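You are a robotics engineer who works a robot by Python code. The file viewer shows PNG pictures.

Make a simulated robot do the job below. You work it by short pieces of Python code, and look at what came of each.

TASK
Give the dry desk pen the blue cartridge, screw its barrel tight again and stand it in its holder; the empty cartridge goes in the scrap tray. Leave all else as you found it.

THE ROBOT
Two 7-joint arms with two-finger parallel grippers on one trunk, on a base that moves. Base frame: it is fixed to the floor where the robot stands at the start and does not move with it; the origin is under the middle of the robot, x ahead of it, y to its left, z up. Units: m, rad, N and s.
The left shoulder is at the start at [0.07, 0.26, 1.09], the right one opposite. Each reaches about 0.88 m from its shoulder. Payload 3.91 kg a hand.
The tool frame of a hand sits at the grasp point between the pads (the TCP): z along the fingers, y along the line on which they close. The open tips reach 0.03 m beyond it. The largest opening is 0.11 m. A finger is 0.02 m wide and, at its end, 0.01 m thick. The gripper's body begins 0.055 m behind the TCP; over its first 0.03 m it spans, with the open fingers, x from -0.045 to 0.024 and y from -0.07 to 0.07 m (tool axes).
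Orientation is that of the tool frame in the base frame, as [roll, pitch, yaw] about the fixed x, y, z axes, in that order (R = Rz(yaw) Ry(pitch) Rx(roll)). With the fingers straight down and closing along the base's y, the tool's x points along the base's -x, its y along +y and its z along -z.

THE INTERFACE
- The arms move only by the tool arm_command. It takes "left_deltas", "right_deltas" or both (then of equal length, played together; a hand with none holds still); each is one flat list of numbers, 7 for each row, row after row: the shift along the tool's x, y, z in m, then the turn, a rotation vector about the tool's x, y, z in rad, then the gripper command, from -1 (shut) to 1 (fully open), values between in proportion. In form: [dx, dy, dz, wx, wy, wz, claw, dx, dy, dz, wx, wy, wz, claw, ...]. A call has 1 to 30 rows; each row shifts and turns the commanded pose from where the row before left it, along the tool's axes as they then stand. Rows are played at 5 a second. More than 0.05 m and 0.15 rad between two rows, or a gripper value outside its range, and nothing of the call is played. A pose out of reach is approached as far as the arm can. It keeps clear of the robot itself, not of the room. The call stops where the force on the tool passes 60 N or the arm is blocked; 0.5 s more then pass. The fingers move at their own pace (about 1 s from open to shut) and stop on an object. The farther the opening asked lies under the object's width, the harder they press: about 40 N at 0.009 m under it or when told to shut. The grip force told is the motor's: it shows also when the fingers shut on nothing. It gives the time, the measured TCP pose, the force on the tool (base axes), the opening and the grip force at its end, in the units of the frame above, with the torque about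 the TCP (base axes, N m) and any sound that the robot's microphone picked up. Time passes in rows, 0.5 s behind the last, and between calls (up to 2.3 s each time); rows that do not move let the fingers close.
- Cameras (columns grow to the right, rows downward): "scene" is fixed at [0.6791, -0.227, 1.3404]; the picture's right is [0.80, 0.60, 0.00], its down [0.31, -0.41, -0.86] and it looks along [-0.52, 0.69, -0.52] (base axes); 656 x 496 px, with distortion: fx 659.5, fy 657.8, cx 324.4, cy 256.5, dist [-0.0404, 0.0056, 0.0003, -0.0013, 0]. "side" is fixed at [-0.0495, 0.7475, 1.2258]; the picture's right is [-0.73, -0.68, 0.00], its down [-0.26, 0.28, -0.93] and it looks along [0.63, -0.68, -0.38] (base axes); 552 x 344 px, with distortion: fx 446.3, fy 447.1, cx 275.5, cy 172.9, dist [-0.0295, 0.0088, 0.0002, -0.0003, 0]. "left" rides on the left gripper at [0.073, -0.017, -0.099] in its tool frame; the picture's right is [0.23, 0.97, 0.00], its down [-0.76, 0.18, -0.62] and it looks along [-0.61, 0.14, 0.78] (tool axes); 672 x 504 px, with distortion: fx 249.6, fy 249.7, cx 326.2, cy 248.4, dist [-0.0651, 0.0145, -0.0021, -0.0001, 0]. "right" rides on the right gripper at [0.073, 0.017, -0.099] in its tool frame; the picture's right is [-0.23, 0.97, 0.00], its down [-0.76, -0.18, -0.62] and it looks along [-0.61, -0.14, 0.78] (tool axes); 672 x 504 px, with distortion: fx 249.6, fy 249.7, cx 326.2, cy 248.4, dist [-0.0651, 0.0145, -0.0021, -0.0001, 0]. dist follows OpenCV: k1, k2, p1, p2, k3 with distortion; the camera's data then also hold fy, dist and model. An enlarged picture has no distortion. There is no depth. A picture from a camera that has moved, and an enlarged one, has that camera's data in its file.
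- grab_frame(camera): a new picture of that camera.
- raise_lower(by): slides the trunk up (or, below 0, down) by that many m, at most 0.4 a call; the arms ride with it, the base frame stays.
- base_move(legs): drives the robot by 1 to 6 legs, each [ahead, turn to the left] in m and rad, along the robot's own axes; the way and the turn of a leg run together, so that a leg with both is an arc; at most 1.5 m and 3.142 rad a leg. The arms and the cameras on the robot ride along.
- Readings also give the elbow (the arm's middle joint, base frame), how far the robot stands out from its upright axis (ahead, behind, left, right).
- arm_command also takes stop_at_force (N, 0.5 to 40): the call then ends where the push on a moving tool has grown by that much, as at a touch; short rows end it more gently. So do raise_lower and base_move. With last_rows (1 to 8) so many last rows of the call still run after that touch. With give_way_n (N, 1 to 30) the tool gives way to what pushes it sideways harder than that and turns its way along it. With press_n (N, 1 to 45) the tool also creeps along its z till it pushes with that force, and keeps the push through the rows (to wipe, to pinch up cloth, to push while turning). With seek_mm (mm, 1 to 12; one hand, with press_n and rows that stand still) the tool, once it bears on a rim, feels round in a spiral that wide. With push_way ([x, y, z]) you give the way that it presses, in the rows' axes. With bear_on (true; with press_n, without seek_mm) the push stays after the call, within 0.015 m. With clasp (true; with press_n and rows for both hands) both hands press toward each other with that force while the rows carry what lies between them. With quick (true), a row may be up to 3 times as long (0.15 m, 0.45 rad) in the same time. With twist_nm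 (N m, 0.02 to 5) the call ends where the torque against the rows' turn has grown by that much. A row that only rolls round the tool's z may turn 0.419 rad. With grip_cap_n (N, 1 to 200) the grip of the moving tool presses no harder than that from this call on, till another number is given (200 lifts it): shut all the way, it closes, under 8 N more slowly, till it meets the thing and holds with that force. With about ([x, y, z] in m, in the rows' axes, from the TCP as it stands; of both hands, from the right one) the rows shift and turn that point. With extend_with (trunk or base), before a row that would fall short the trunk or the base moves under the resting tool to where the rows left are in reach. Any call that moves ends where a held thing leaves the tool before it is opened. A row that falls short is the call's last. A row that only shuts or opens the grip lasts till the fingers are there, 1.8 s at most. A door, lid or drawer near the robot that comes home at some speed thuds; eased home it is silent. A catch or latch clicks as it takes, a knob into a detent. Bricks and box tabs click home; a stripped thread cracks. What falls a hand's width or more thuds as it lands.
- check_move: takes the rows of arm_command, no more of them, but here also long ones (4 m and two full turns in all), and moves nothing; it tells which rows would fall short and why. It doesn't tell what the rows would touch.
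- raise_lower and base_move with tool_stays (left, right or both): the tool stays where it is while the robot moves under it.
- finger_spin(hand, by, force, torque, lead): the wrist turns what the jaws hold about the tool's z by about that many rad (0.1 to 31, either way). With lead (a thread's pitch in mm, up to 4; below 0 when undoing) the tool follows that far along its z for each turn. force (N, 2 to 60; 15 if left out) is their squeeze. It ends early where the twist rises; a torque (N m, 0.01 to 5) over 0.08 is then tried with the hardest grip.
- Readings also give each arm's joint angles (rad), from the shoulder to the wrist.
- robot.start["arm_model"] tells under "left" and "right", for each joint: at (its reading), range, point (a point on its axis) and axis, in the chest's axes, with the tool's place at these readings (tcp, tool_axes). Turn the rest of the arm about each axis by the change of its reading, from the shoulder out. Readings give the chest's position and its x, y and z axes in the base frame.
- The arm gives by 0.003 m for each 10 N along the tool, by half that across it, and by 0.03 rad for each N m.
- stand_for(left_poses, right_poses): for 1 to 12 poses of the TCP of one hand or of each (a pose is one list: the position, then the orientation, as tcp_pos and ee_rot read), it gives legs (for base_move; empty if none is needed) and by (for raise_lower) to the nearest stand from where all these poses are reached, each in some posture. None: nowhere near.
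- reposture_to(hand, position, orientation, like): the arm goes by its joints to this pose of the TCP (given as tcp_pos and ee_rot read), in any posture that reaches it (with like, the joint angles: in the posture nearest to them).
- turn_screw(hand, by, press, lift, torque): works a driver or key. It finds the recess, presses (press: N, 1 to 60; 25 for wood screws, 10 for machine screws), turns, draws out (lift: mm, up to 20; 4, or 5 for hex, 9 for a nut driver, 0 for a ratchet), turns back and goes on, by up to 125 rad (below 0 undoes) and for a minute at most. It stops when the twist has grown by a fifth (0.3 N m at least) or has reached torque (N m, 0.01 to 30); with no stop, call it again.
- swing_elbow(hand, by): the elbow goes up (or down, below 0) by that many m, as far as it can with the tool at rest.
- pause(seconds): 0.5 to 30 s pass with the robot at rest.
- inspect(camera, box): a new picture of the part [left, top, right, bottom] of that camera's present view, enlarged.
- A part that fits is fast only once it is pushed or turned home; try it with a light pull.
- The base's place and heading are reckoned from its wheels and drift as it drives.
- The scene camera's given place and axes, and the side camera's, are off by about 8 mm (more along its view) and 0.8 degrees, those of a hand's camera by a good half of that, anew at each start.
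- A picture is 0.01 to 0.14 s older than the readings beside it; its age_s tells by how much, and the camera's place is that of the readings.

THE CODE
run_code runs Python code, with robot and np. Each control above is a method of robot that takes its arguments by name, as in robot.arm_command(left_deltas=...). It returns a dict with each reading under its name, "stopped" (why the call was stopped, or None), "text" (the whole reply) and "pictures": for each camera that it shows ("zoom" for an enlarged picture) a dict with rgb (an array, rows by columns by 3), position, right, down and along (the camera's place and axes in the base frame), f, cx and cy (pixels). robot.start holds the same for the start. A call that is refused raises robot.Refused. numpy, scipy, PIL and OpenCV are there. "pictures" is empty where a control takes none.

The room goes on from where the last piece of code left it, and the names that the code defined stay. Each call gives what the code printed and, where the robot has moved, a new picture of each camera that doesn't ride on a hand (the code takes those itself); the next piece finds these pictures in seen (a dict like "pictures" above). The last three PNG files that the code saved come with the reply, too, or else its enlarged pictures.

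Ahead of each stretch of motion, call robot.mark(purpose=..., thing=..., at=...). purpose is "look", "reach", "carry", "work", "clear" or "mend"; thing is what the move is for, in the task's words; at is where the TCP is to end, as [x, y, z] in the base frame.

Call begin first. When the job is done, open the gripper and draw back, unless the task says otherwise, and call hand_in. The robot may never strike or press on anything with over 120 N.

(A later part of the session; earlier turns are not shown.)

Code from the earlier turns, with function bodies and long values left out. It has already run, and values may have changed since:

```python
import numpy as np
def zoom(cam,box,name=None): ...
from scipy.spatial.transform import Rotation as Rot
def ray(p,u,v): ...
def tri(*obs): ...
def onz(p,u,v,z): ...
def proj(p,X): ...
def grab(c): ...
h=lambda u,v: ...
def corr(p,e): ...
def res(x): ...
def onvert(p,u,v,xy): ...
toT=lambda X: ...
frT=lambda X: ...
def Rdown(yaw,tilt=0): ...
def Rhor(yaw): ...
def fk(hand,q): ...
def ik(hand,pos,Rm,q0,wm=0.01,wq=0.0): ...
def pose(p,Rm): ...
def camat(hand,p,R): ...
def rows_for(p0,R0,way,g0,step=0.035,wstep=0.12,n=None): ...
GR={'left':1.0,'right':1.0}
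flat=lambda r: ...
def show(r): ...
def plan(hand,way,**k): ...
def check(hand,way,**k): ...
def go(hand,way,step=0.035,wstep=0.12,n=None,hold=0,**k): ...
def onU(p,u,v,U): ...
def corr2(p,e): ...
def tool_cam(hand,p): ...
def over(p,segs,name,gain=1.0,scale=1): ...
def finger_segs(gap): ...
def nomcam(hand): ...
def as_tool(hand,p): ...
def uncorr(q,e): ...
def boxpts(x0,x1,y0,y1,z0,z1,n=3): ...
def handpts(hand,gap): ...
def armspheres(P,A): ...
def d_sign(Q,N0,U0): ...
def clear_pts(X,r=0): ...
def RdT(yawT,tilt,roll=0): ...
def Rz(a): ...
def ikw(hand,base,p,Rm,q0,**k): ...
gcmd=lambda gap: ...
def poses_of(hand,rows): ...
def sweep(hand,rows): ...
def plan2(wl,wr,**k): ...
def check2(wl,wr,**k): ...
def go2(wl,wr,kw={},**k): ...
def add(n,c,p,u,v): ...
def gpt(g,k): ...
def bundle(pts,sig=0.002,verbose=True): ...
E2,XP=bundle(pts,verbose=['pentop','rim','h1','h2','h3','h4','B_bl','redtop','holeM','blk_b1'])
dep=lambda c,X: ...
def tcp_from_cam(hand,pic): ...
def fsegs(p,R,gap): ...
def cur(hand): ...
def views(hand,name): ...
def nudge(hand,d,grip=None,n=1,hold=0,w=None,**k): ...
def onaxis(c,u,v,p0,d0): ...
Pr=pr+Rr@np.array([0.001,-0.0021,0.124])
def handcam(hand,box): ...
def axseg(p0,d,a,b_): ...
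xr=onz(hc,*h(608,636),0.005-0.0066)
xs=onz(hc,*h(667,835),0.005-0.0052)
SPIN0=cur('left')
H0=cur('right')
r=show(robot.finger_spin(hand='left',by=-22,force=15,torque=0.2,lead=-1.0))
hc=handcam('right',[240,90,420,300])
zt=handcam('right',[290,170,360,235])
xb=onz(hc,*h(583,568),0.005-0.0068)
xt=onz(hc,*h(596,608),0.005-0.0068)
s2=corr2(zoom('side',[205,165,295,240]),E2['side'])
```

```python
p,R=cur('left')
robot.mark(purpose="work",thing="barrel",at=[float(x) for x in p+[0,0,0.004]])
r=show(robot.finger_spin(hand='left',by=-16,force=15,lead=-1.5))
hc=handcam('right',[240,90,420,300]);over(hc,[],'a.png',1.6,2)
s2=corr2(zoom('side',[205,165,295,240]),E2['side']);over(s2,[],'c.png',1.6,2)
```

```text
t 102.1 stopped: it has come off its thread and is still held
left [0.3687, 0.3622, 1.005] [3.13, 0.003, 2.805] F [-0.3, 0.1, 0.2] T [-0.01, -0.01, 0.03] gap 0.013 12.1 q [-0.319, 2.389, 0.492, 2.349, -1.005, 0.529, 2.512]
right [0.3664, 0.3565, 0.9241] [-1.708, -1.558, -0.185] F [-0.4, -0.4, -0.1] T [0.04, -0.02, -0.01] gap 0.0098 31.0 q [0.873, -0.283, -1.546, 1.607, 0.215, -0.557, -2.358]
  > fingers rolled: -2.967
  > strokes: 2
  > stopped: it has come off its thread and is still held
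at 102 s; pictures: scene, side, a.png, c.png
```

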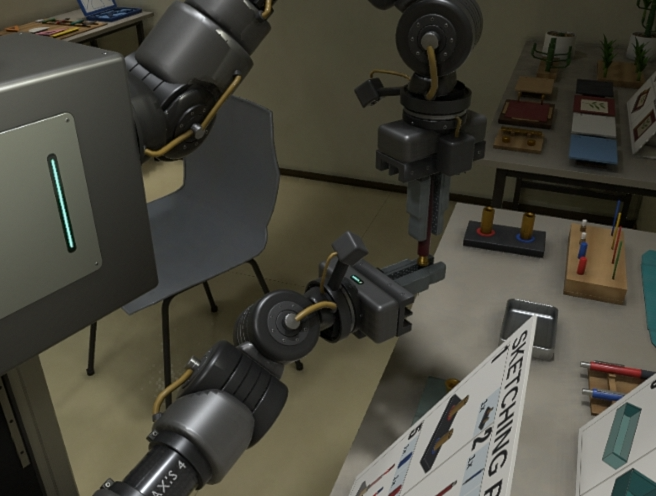

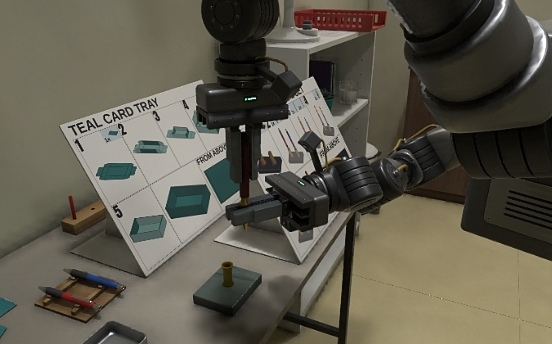

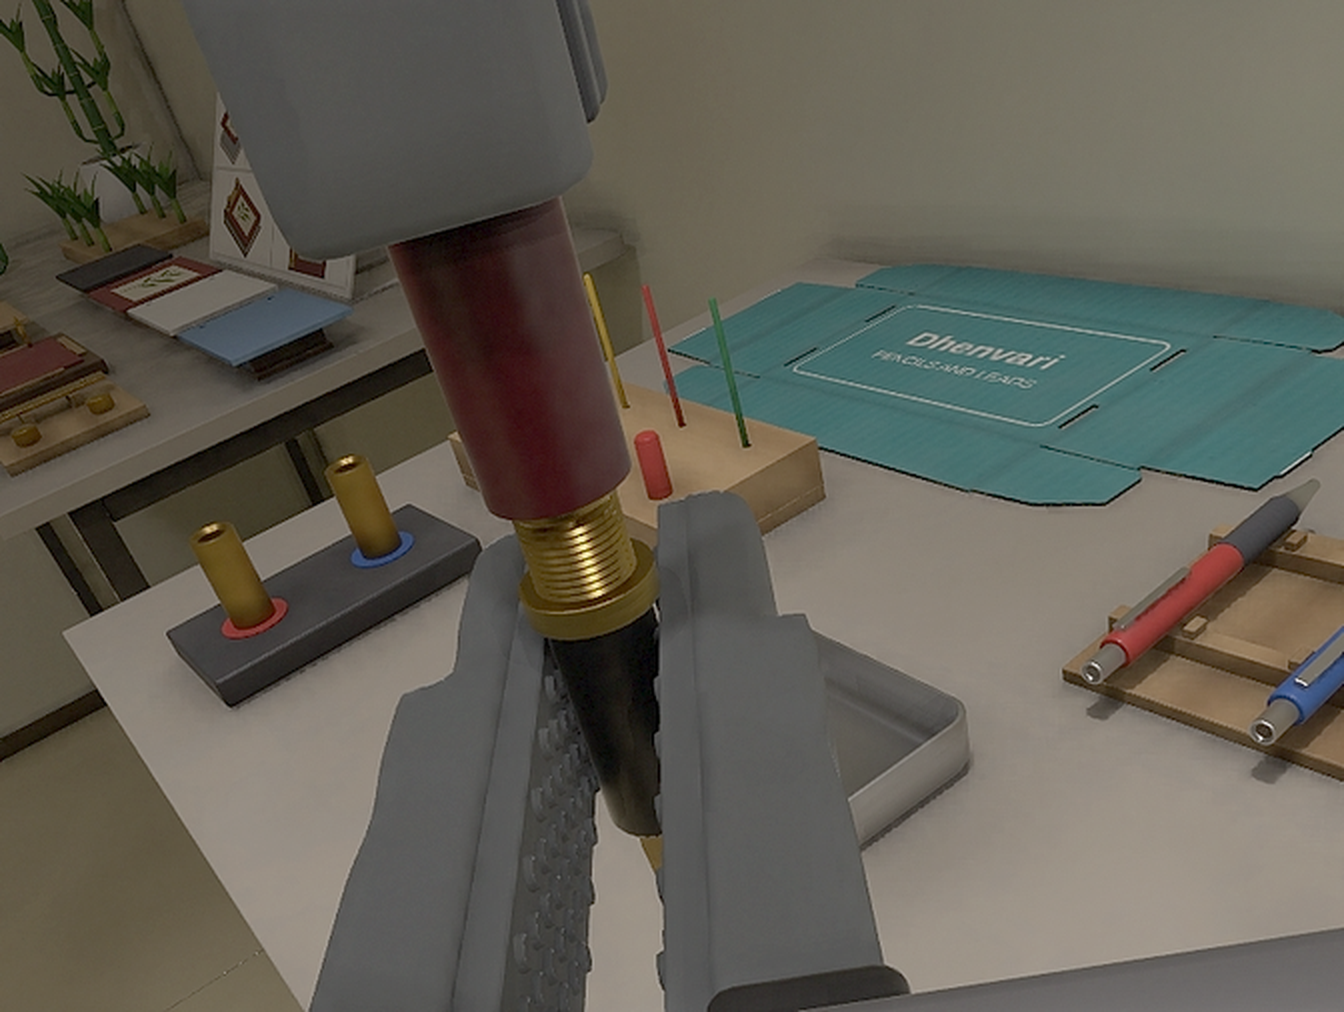

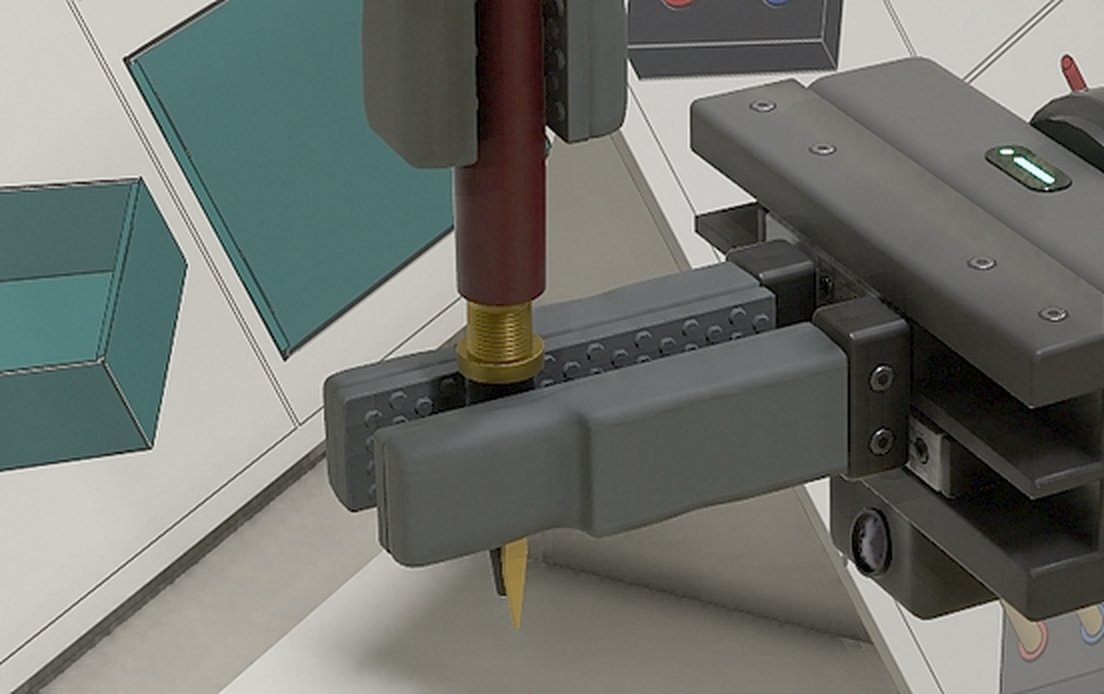

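```python
OFF_T=cur('left');OFF_H=cur('right');hc_off=hc;s_off=s2;GR['left']=-1
lc_off=handcam('left',[240,90,420,290])
ax=OFF_H[1][:,0];print(ax,-OFF_T[1][:,2],OFF_T[0],OFF_H[0])
xb=onz(hc,*h(571,514),0.005-0.0068);print('mouth in H',xb)
mouthW=OFF_H[0]+OFF_H[1]@np.array([xb[0],0,0.005]);print('mouth in T',OFF_T[1].T@(mouthW-OFF_T[0]))
up=(ax-OFF_T[1][:,2]);up/=np.linalg.norm(up)
Pu=OFF_T[0]+up*0.068
robot.mark(purpose="carry",thing="barrel",at=[float(x) for x in Pu])
r=go('left',[(Pu,OFF_T[1],-1)],step=0.012)
hc=handcam('right',[190,0,430,300]);over(hc,[],'a.png',1.6,2)
s2=corr2(zoom('side',[190,120,300,240]),E2['side']);over(s2,[],'c.png',1.6,2)
```

```text
[ 0.0119 -0.0015  0.9999] [-0.0072 -0.0099  0.9999] [0.3687 0.362  1.0046] [0.3666 0.3572 0.9251]
mouth in H [ 0.0247  0.0013 -0.0018]
mouth in T [ 0.0005 -0.0007  0.0548]
t 103.8 stopped: None
left [0.3679, 0.3611, 1.073] [3.13, 0.004, 2.805] F [-0.6, 0.5, -0.5] T [-0.05, -0.01, -0.02] gap 0.013 12.0 q [-0.209, 2.407, 0.576, 2.244, -1.141, 0.738, 2.419]
right [0.3663, 0.3565, 0.9242] [-1.696, -1.558, -0.197] F [-0.1, -1.2, 0.2] T [0.05, -0.03, 0.0] gap 0.0098 31.0 q [0.873, -0.283, -1.546, 1.607, 0.215, -0.557, -2.358]
  > left joints allow a turn about the tool's z of: [5.411, -0.524]
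at 104 s; pictures: scene, side, a.png, c.png
```

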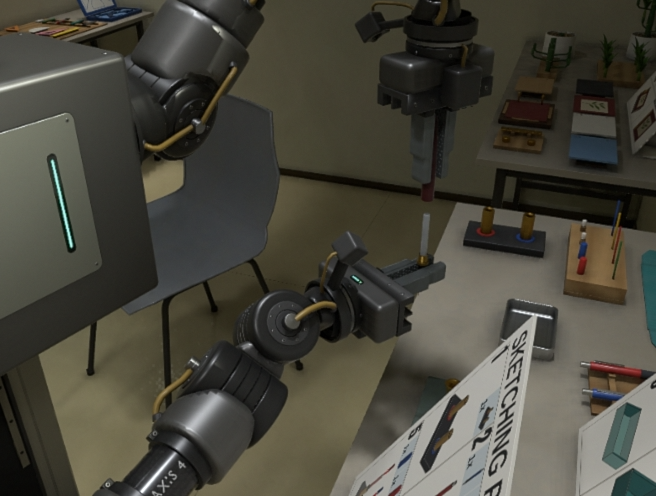

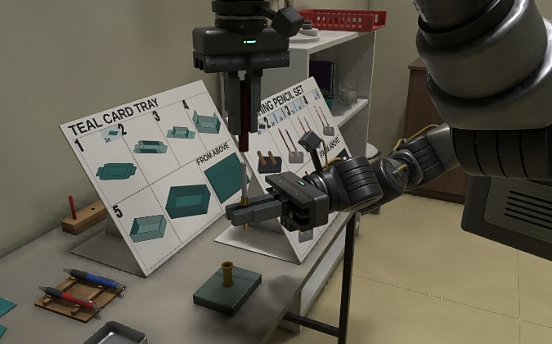

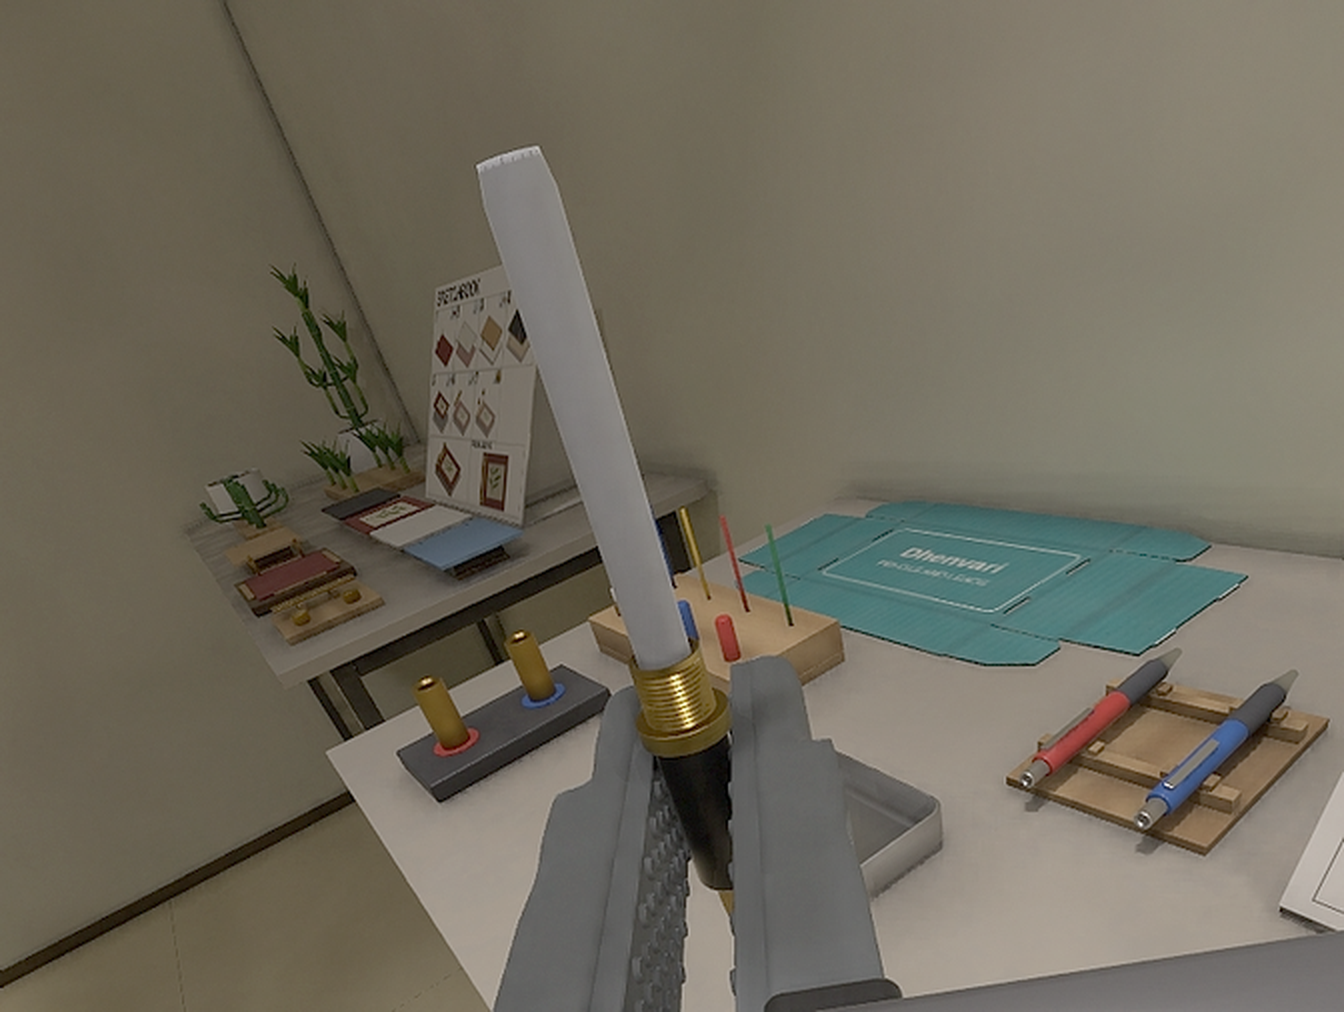

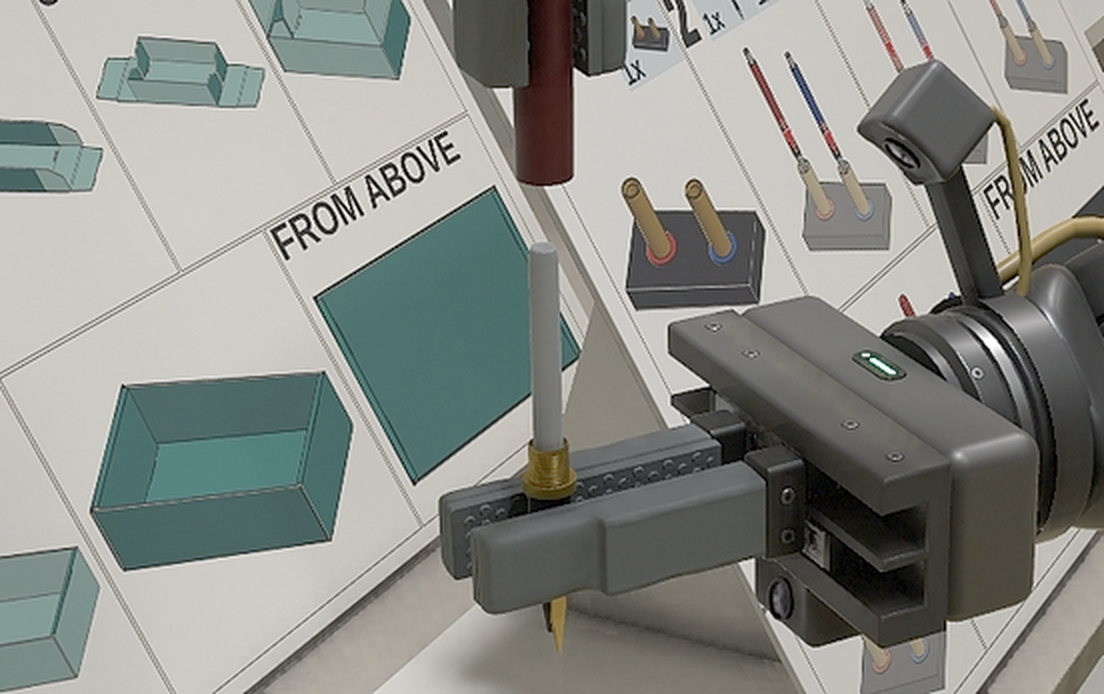

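```python
hc_old=hc
print('old cartridge top in H',onz(hc,*h(508,158),0.005),'mouth of section',onz(hc,*h(664,655),0.005))
print('dia',np.hypot(75,22)/2/hc['f']*dep(hc,onz(hc,*h(535,240),0.005)))
pl,Rl=cur('left')
sA=corr2(zoom('side',[205,70,285,225]),E2['side']);sB=corr2(zoom('scene',[385,100,475,290]),E2['scene'])
vert=[axseg(pl+Rl[:,2]*0.0548,(0,0,1),-0.12,0.1)]
over(sA,vert,'a.png',1.8,2);over(sB,vert,'b.png',1.8,2)
lc=handcam('left',[240,90,420,290]);over(lc,[axseg((0,0,0),(0,0,1),-0.02,0.055)],'c.png',1.6,2)
```

```text
old cartridge top in H [ 0.0759 -0.0006  0.005 ] mouth of section [ 0.024  -0.0003  0.005 ]
dia 0.007749109038273434
at 104 s; pictures: a.png, b.png, c.png
```

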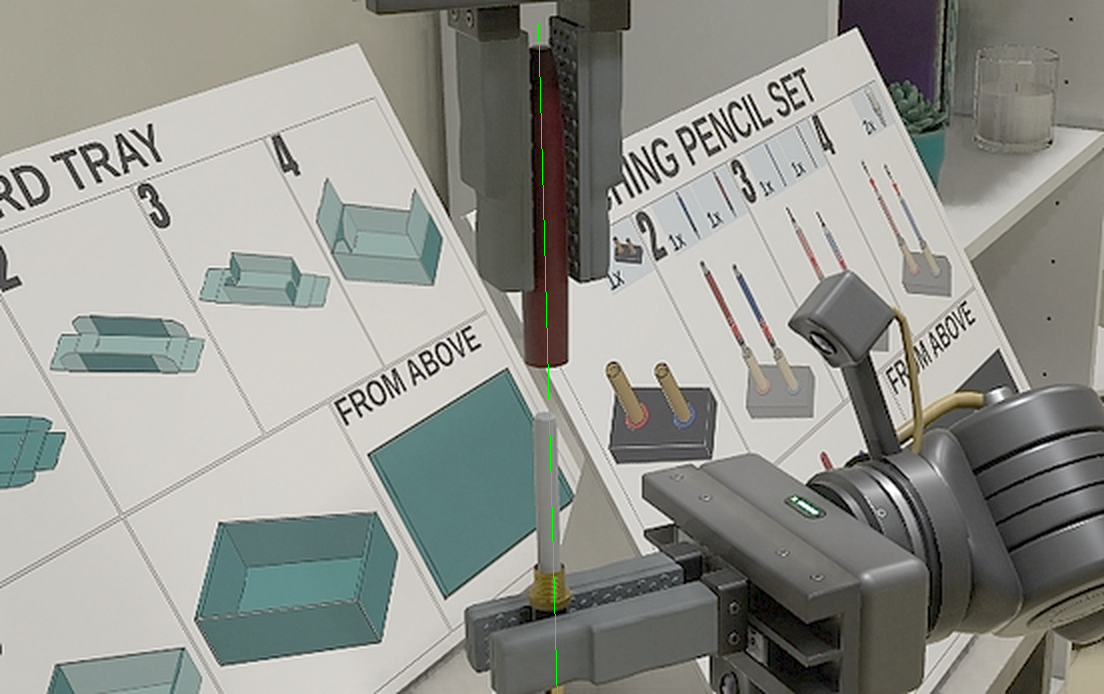

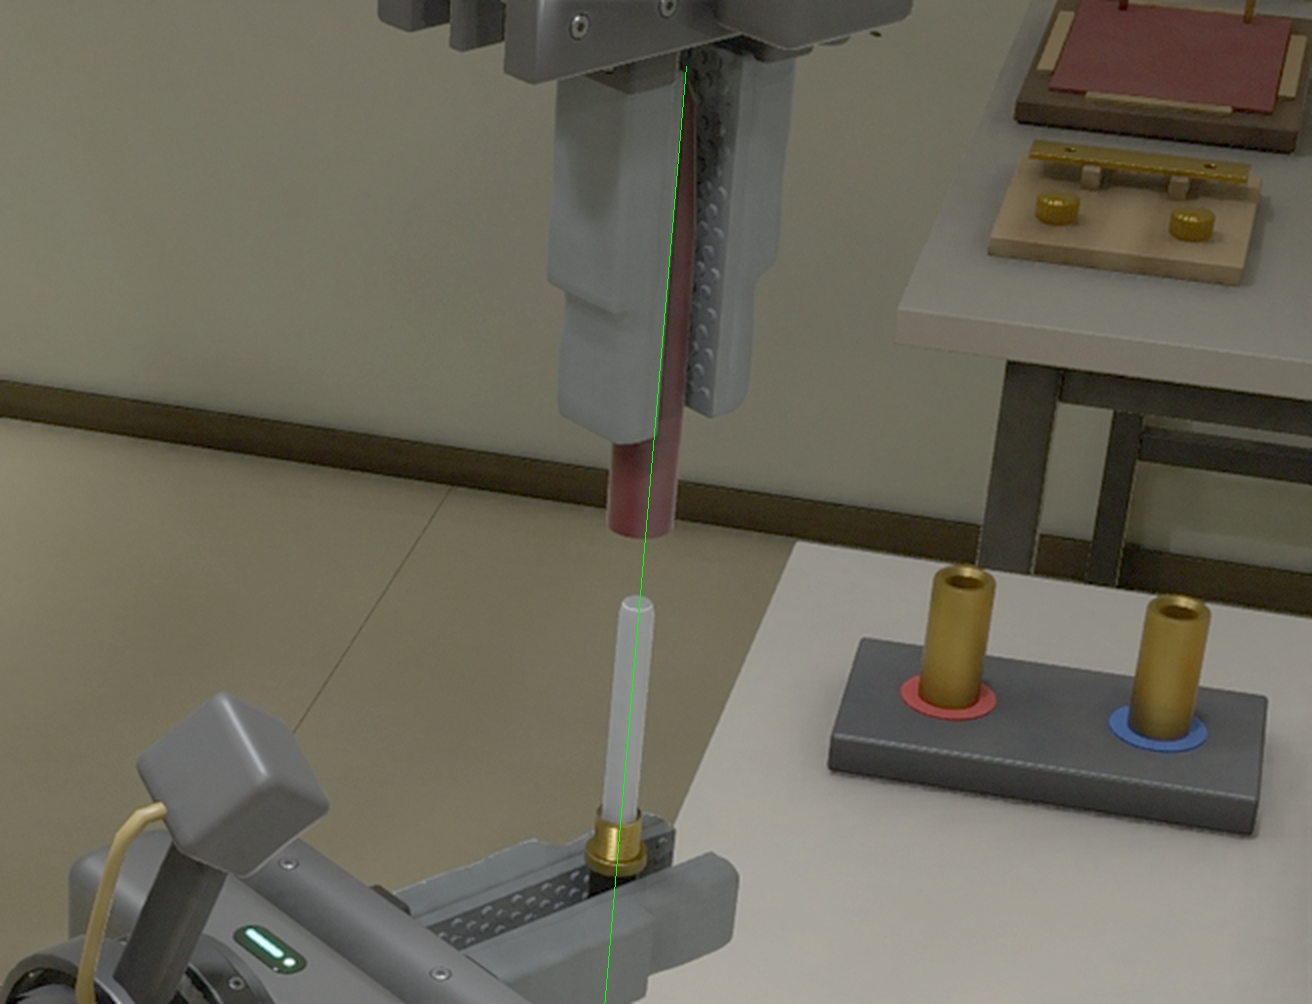

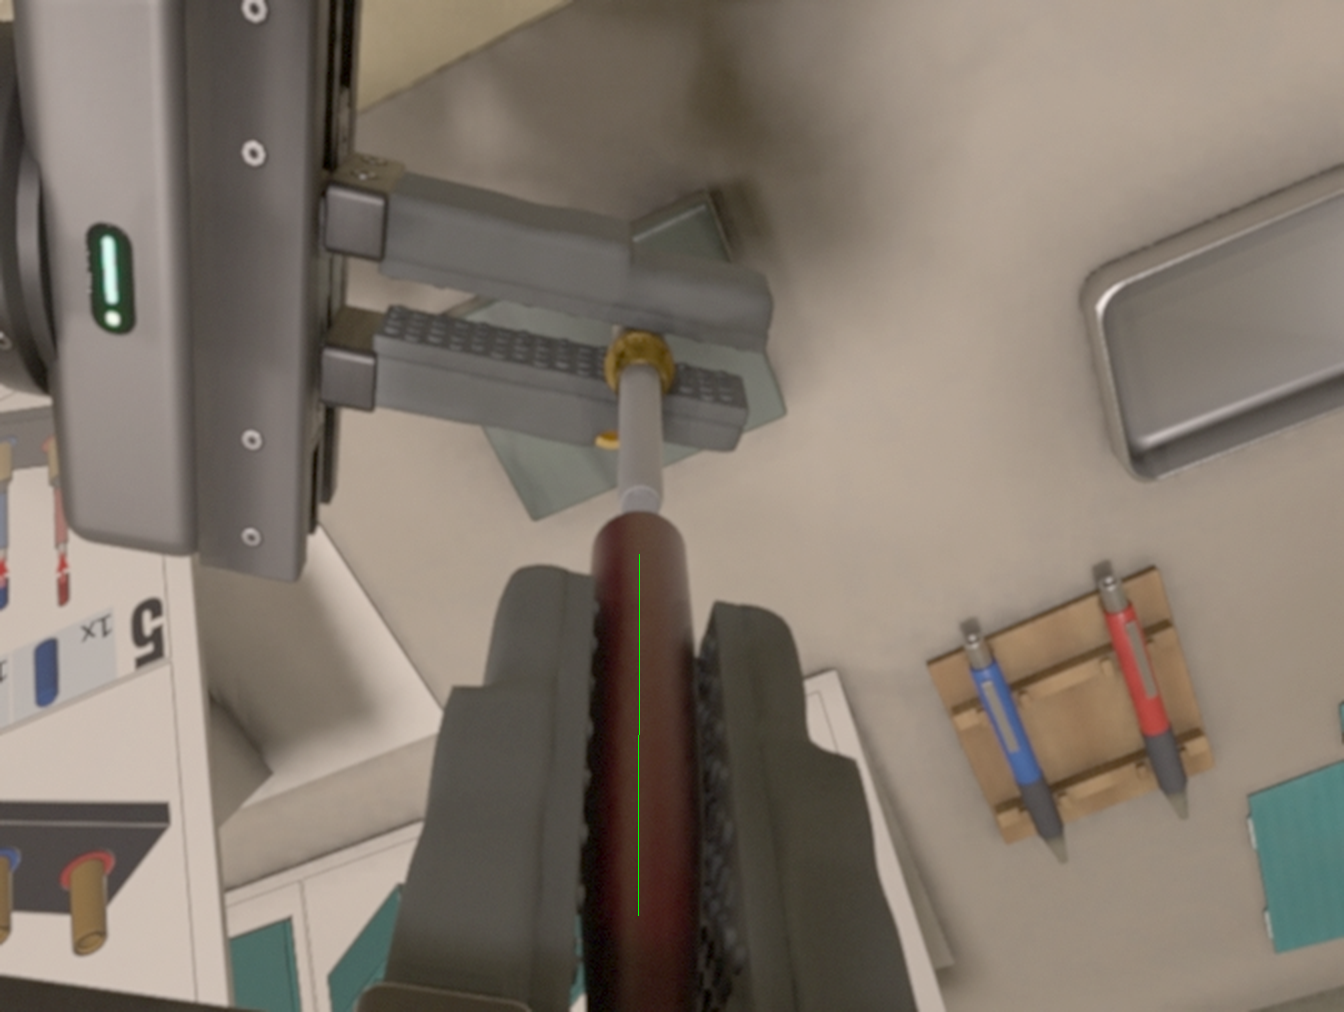

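```python
ZT=0.742;SP=frT((0.60,0.303,ZT));Rb=Rot.from_rotvec([-0.004,0.002,0]).as_matrix()@Rl
Pb=SP+[0,0,0.0548+0.008]
way=[(np.array([0.43,0.425,1.06]),Rb,-1),(np.array([SP[0]-0.01,SP[1]-0.008,0.96]),Rb,-1),(Pb+[0,0,0.05],Rb,-1),(Pb,Rb,-1)]
check('left',way);print(sweep('left',plan('left',way)))
robot.mark(purpose="carry",thing="barrel",at=[float(x) for x in SP+[0,0,0.0548]])
r=go('left',way)
pl,Rl=cur('left')
sA=corr2(zoom('side',[110,240,210,335]),E2['side']);over(sA,[axseg(pl+Rl[:,2]*0.0548,(0,0,1),0,0.1),[np.r_[(pl+Rl[:,2]*0.0548)[:2],ZT]]],'a.png',1.8,2)
```

```text
12 rows: every row is in reach
{'B': 0.09, 'A': 0.158, 'wall': 0.322, 'table': 0.037}
t 106.8 stopped: None
left [0.4816, 0.4682, 0.8067] [3.136, 0.004, 2.805] F [0.1, -0.4, -0.3] T [0.02, 0.01, 0.03] gap 0.013 11.9 q [-0.956, 2.313, 0.386, 1.803, -0.808, 0.237, 2.058]
right [0.3662, 0.3566, 0.9242] [-1.696, -1.559, -0.194] F [0.1, -0.2, -0.4] T [0.02, 0.04, -0.02] gap 0.0098 31.0 q [0.873, -0.283, -1.546, 1.607, 0.215, -0.557, -2.358]
  > left joints allow a turn about the tool's z of: [5.061, -1.047]
at 107 s; pictures: scene, side, a.png
```

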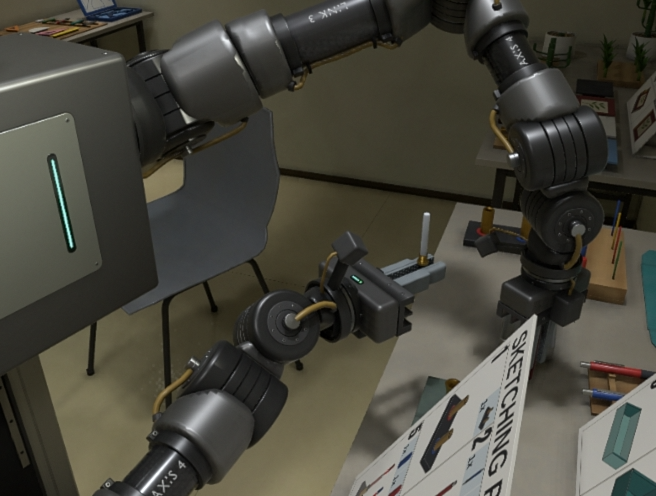

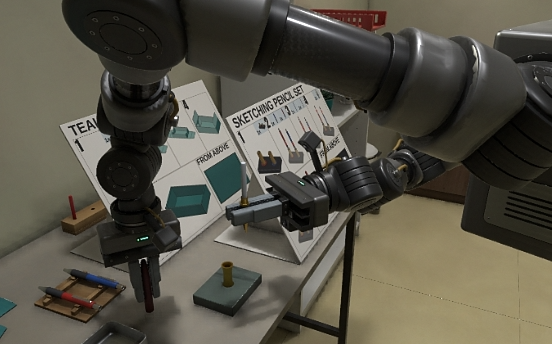

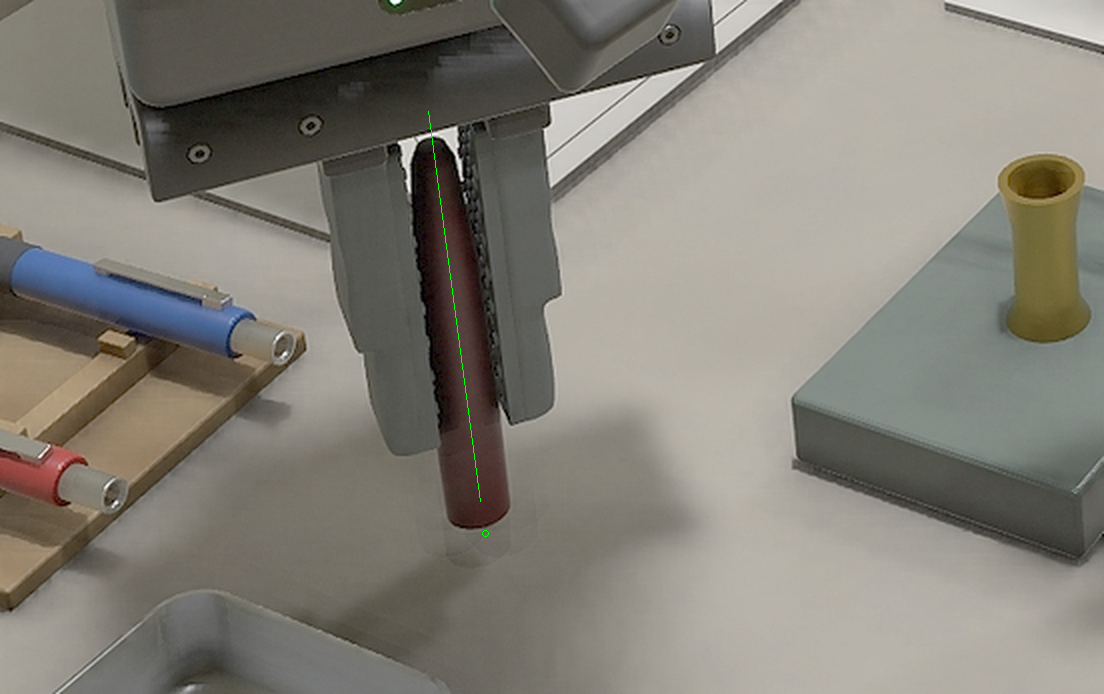

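```python
def creep(hand,d,steps,force,**k):
    p,R=cur(hand);d=np.array(d,float);d/=np.linalg.norm(d)
    rows=[np.r_[R.T@d*s,0,0,0,GR[hand]] for s in steps]
    return show(robot.arm_command(**{hand+'_deltas':flat(rows)},stop_at_force=force,**k))
r=creep('left',(0,0,-1),[0.002,0.002]+[0.001]*11,2.5)
pl,Rl=cur('left');print(pl)
sA=corr2(zoom('side',[110,240,210,335]),E2['side']);over(sA,[axseg(pl+Rl[:,2]*0.0548,(0,0,1),0,0.1)],'a.png',1.8,2)
```

```text
t 109.3 stopped: stopped in row 10 (left hand): the force on the tool changed by as much as was asked; the commanded pose now lies on the row's line, as far along as the tool got
left [0.4803, 0.469, 0.7953] [3.136, 0.002, 2.805] F [-1.0, -0.6, 1.9] T [-0.03, 0.01, -0.01] gap 0.013 11.9 q [-0.986, 2.314, 0.387, 1.791, -0.791, 0.225, 2.056]
right [0.3663, 0.3565, 0.9241] [-1.703, -1.561, -0.192] F [0.4, -1.3, -0.1] T [0.02, -0.01, -0.01] gap 0.0098 31.0 q [0.873, -0.283, -1.546, 1.607, 0.215, -0.557, -2.358]
  > left joints allow a turn about the tool's z of: [5.061, -1.047]
  > stopped in row 10 (left hand): the force on the tool changed by as much as was asked; the commanded pose now lies on the row's line, as far along as the tool got
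[0.481  0.4696 0.7954]
at 109 s; pictures: scene, side, a.png
```

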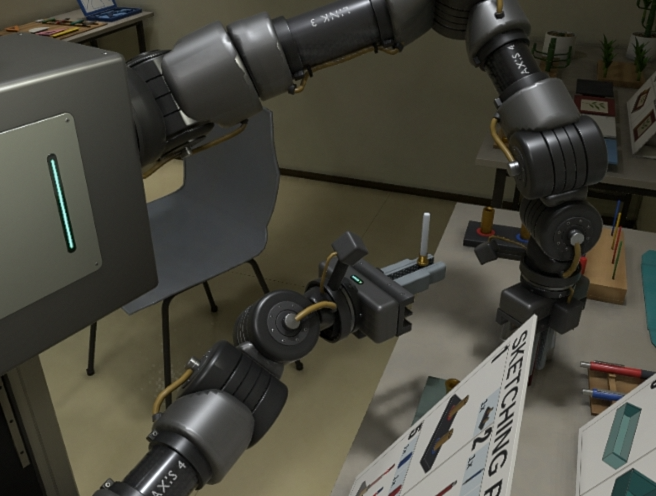

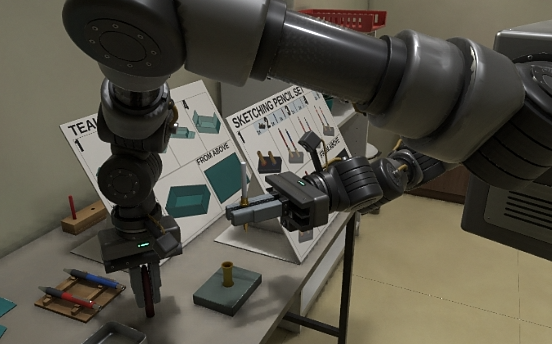

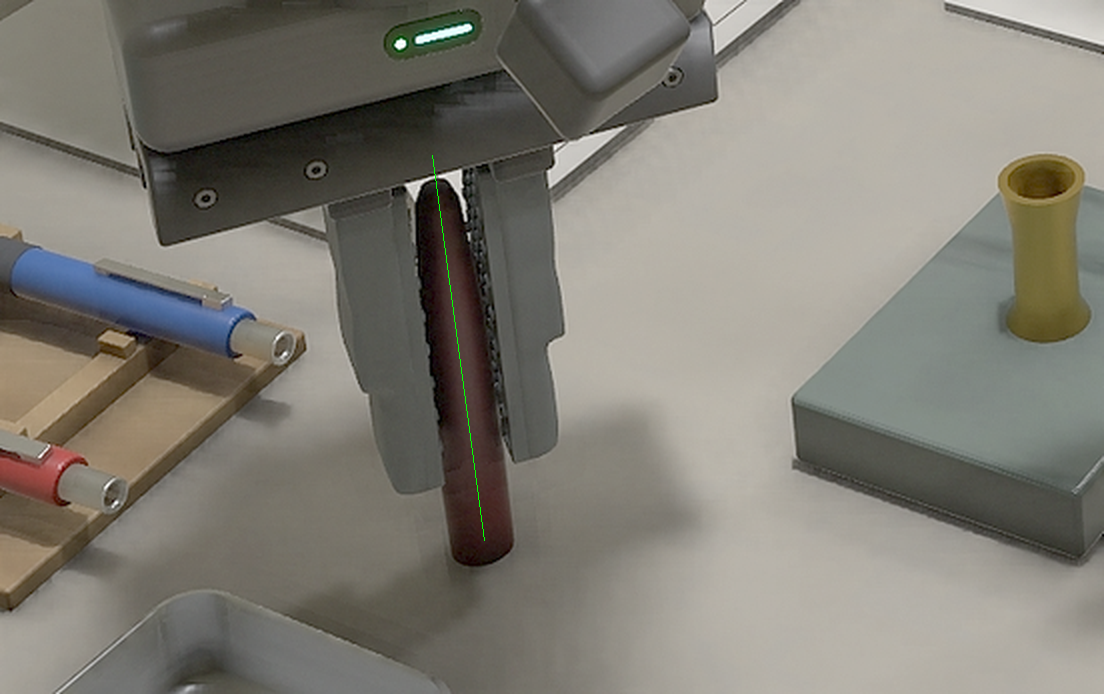

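```python
STAND=cur('left');s_stand=sA
robot.mark(purpose="clear",thing="barrel",at=[float(x) for x in STAND[0]+[0,0,0.1]])
rows=[[0]*6+[gcmd(0.017)],[0]*6+[gcmd(0.028)]]
r=show(robot.arm_command(left_deltas=flat(rows)));GR['left']=gcmd(0.028)
pl,Rl=cur('left')
sA=corr2(zoom('side',[110,240,210,335]),E2['side']);over(sA,[axseg(pl+Rl[:,2]*0.0548,(0,0,1),0,0.1)],'a.png',1.8,2)
lc_stand=handcam('left',[240,90,420,290]);over(lc_stand,[axseg((0,0,0),(0,0,1),-0.02,0.055)],'c.png',1.6,2)
```

```text
t 110.1 stopped: None
left [0.4804, 0.4694, 0.7949] [3.136, 0.001, 2.806] F [0.5, 0.0, -0.1] T [-0.03, 0.01, -0.01] gap 0.028 0.1 q [-0.988, 2.314, 0.387, 1.791, -0.791, 0.225, 2.056]
right [0.3663, 0.3565, 0.9242] [-1.707, -1.558, -0.184] F [0.2, 0.6, -0.5] T [0.01, 0.06, 0.01] gap 0.0098 31.2 q [0.873, -0.283, -1.546, 1.607, 0.213, -0.557, -2.358]
  > left joints allow a turn about the tool's z of: [5.061, -1.047]
at 110 s; pictures: scene, side, a.png, c.png
```

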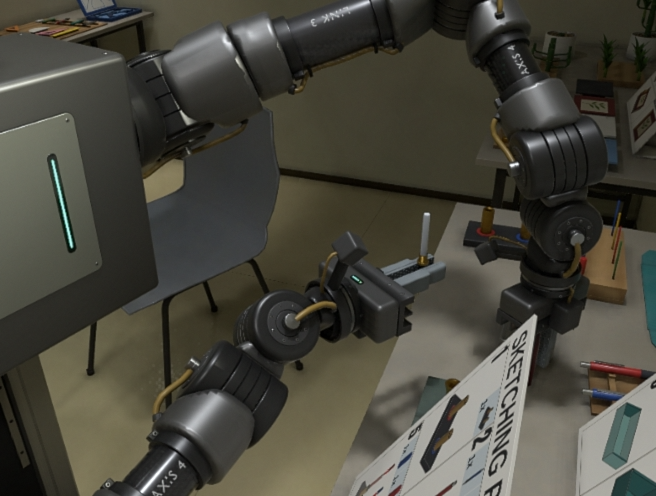

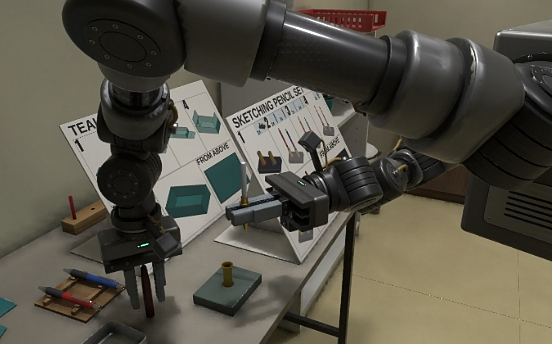

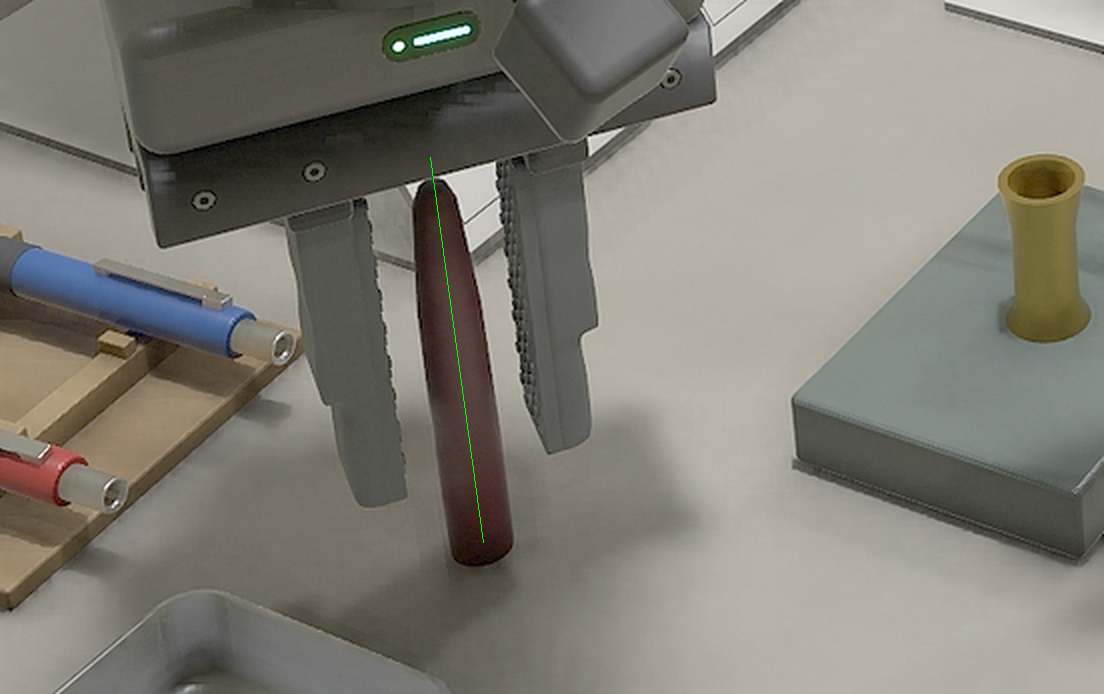

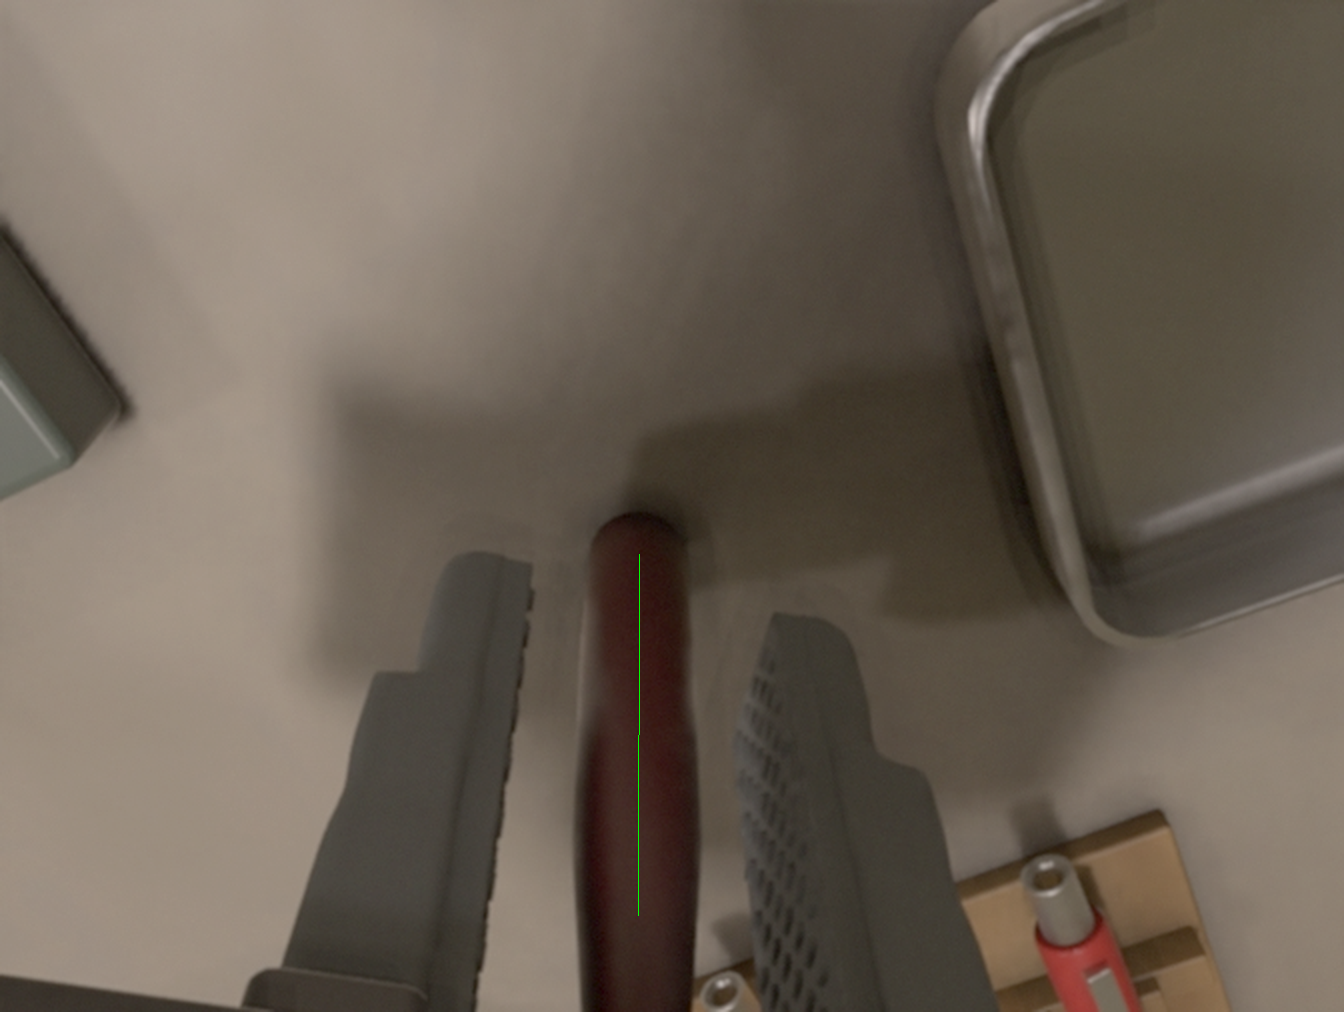

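```python
STAND=cur('left');pl,Rl=STAND;pr,Rr=cur('right')
ct=pr+Rr@np.array([0.0759,-0.0005,0.005]);print(ct)
Rc2=Rdown(-0.4);Rc2=Rot.from_rotvec([0,0.005,0]).as_matrix()@Rc2
Pc=ct+[0,0,0.005];g=gcmd(0.028)
way=[(pl+[0,0,0.10],Rl,g),(np.array([0.455,0.445,0.99]),Rl,g),(ct+[0.03,0.03,0.052],Rc2,g),(ct+[0,0,0.045],Rc2,g),(Pc,Rc2,g)]
check('left',way,step=0.03)
robot.mark(purpose="reach",thing="empty cartridge",at=[float(x) for x in Pc])
r=go('left',way,step=0.03,hold=1)
pl,Rl=cur('left')
hc=handcam('right',[190,0,430,300]);over(hc,[],'a.png',1.6,2)
sA=corr2(zoom('side',[205,140,285,225]),E2['side']);over(sA,fsegs(pl,Rl,0.028),'b.png',1.8,2)
sB=corr2(zoom('scene',[385,180,475,290]),E2['scene']);over(sB,fsegs(pl,Rl,0.028),'c.png',1.8,2)
```

```text
[0.3685 0.3621 1.0011]
14 rows: every row is in reach
t 113.4 stopped: None
left [0.3694, 0.3595, 1.0061] [-3.14, -0.004, 2.742] F [-0.1, -1.3, 0.7] T [0.01, -0.01, 0.01] gap 0.028 0.0 q [-0.34, 2.375, 0.529, 2.334, -1.033, 0.552, 2.443]
right [0.3661, 0.3564, 0.9244] [-1.682, -1.561, -0.208] F [-1.1, 0.7, -0.2] T [0.0, 0.01, 0.02] gap 0.0098 30.8 q [0.873, -0.283, -1.546, 1.607, 0.215, -0.557, -2.358]
  > left joints allow a turn about the tool's z of: [5.411, -0.524]
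at 113 s; pictures: scene, side, a.png, b.png, c.png
```

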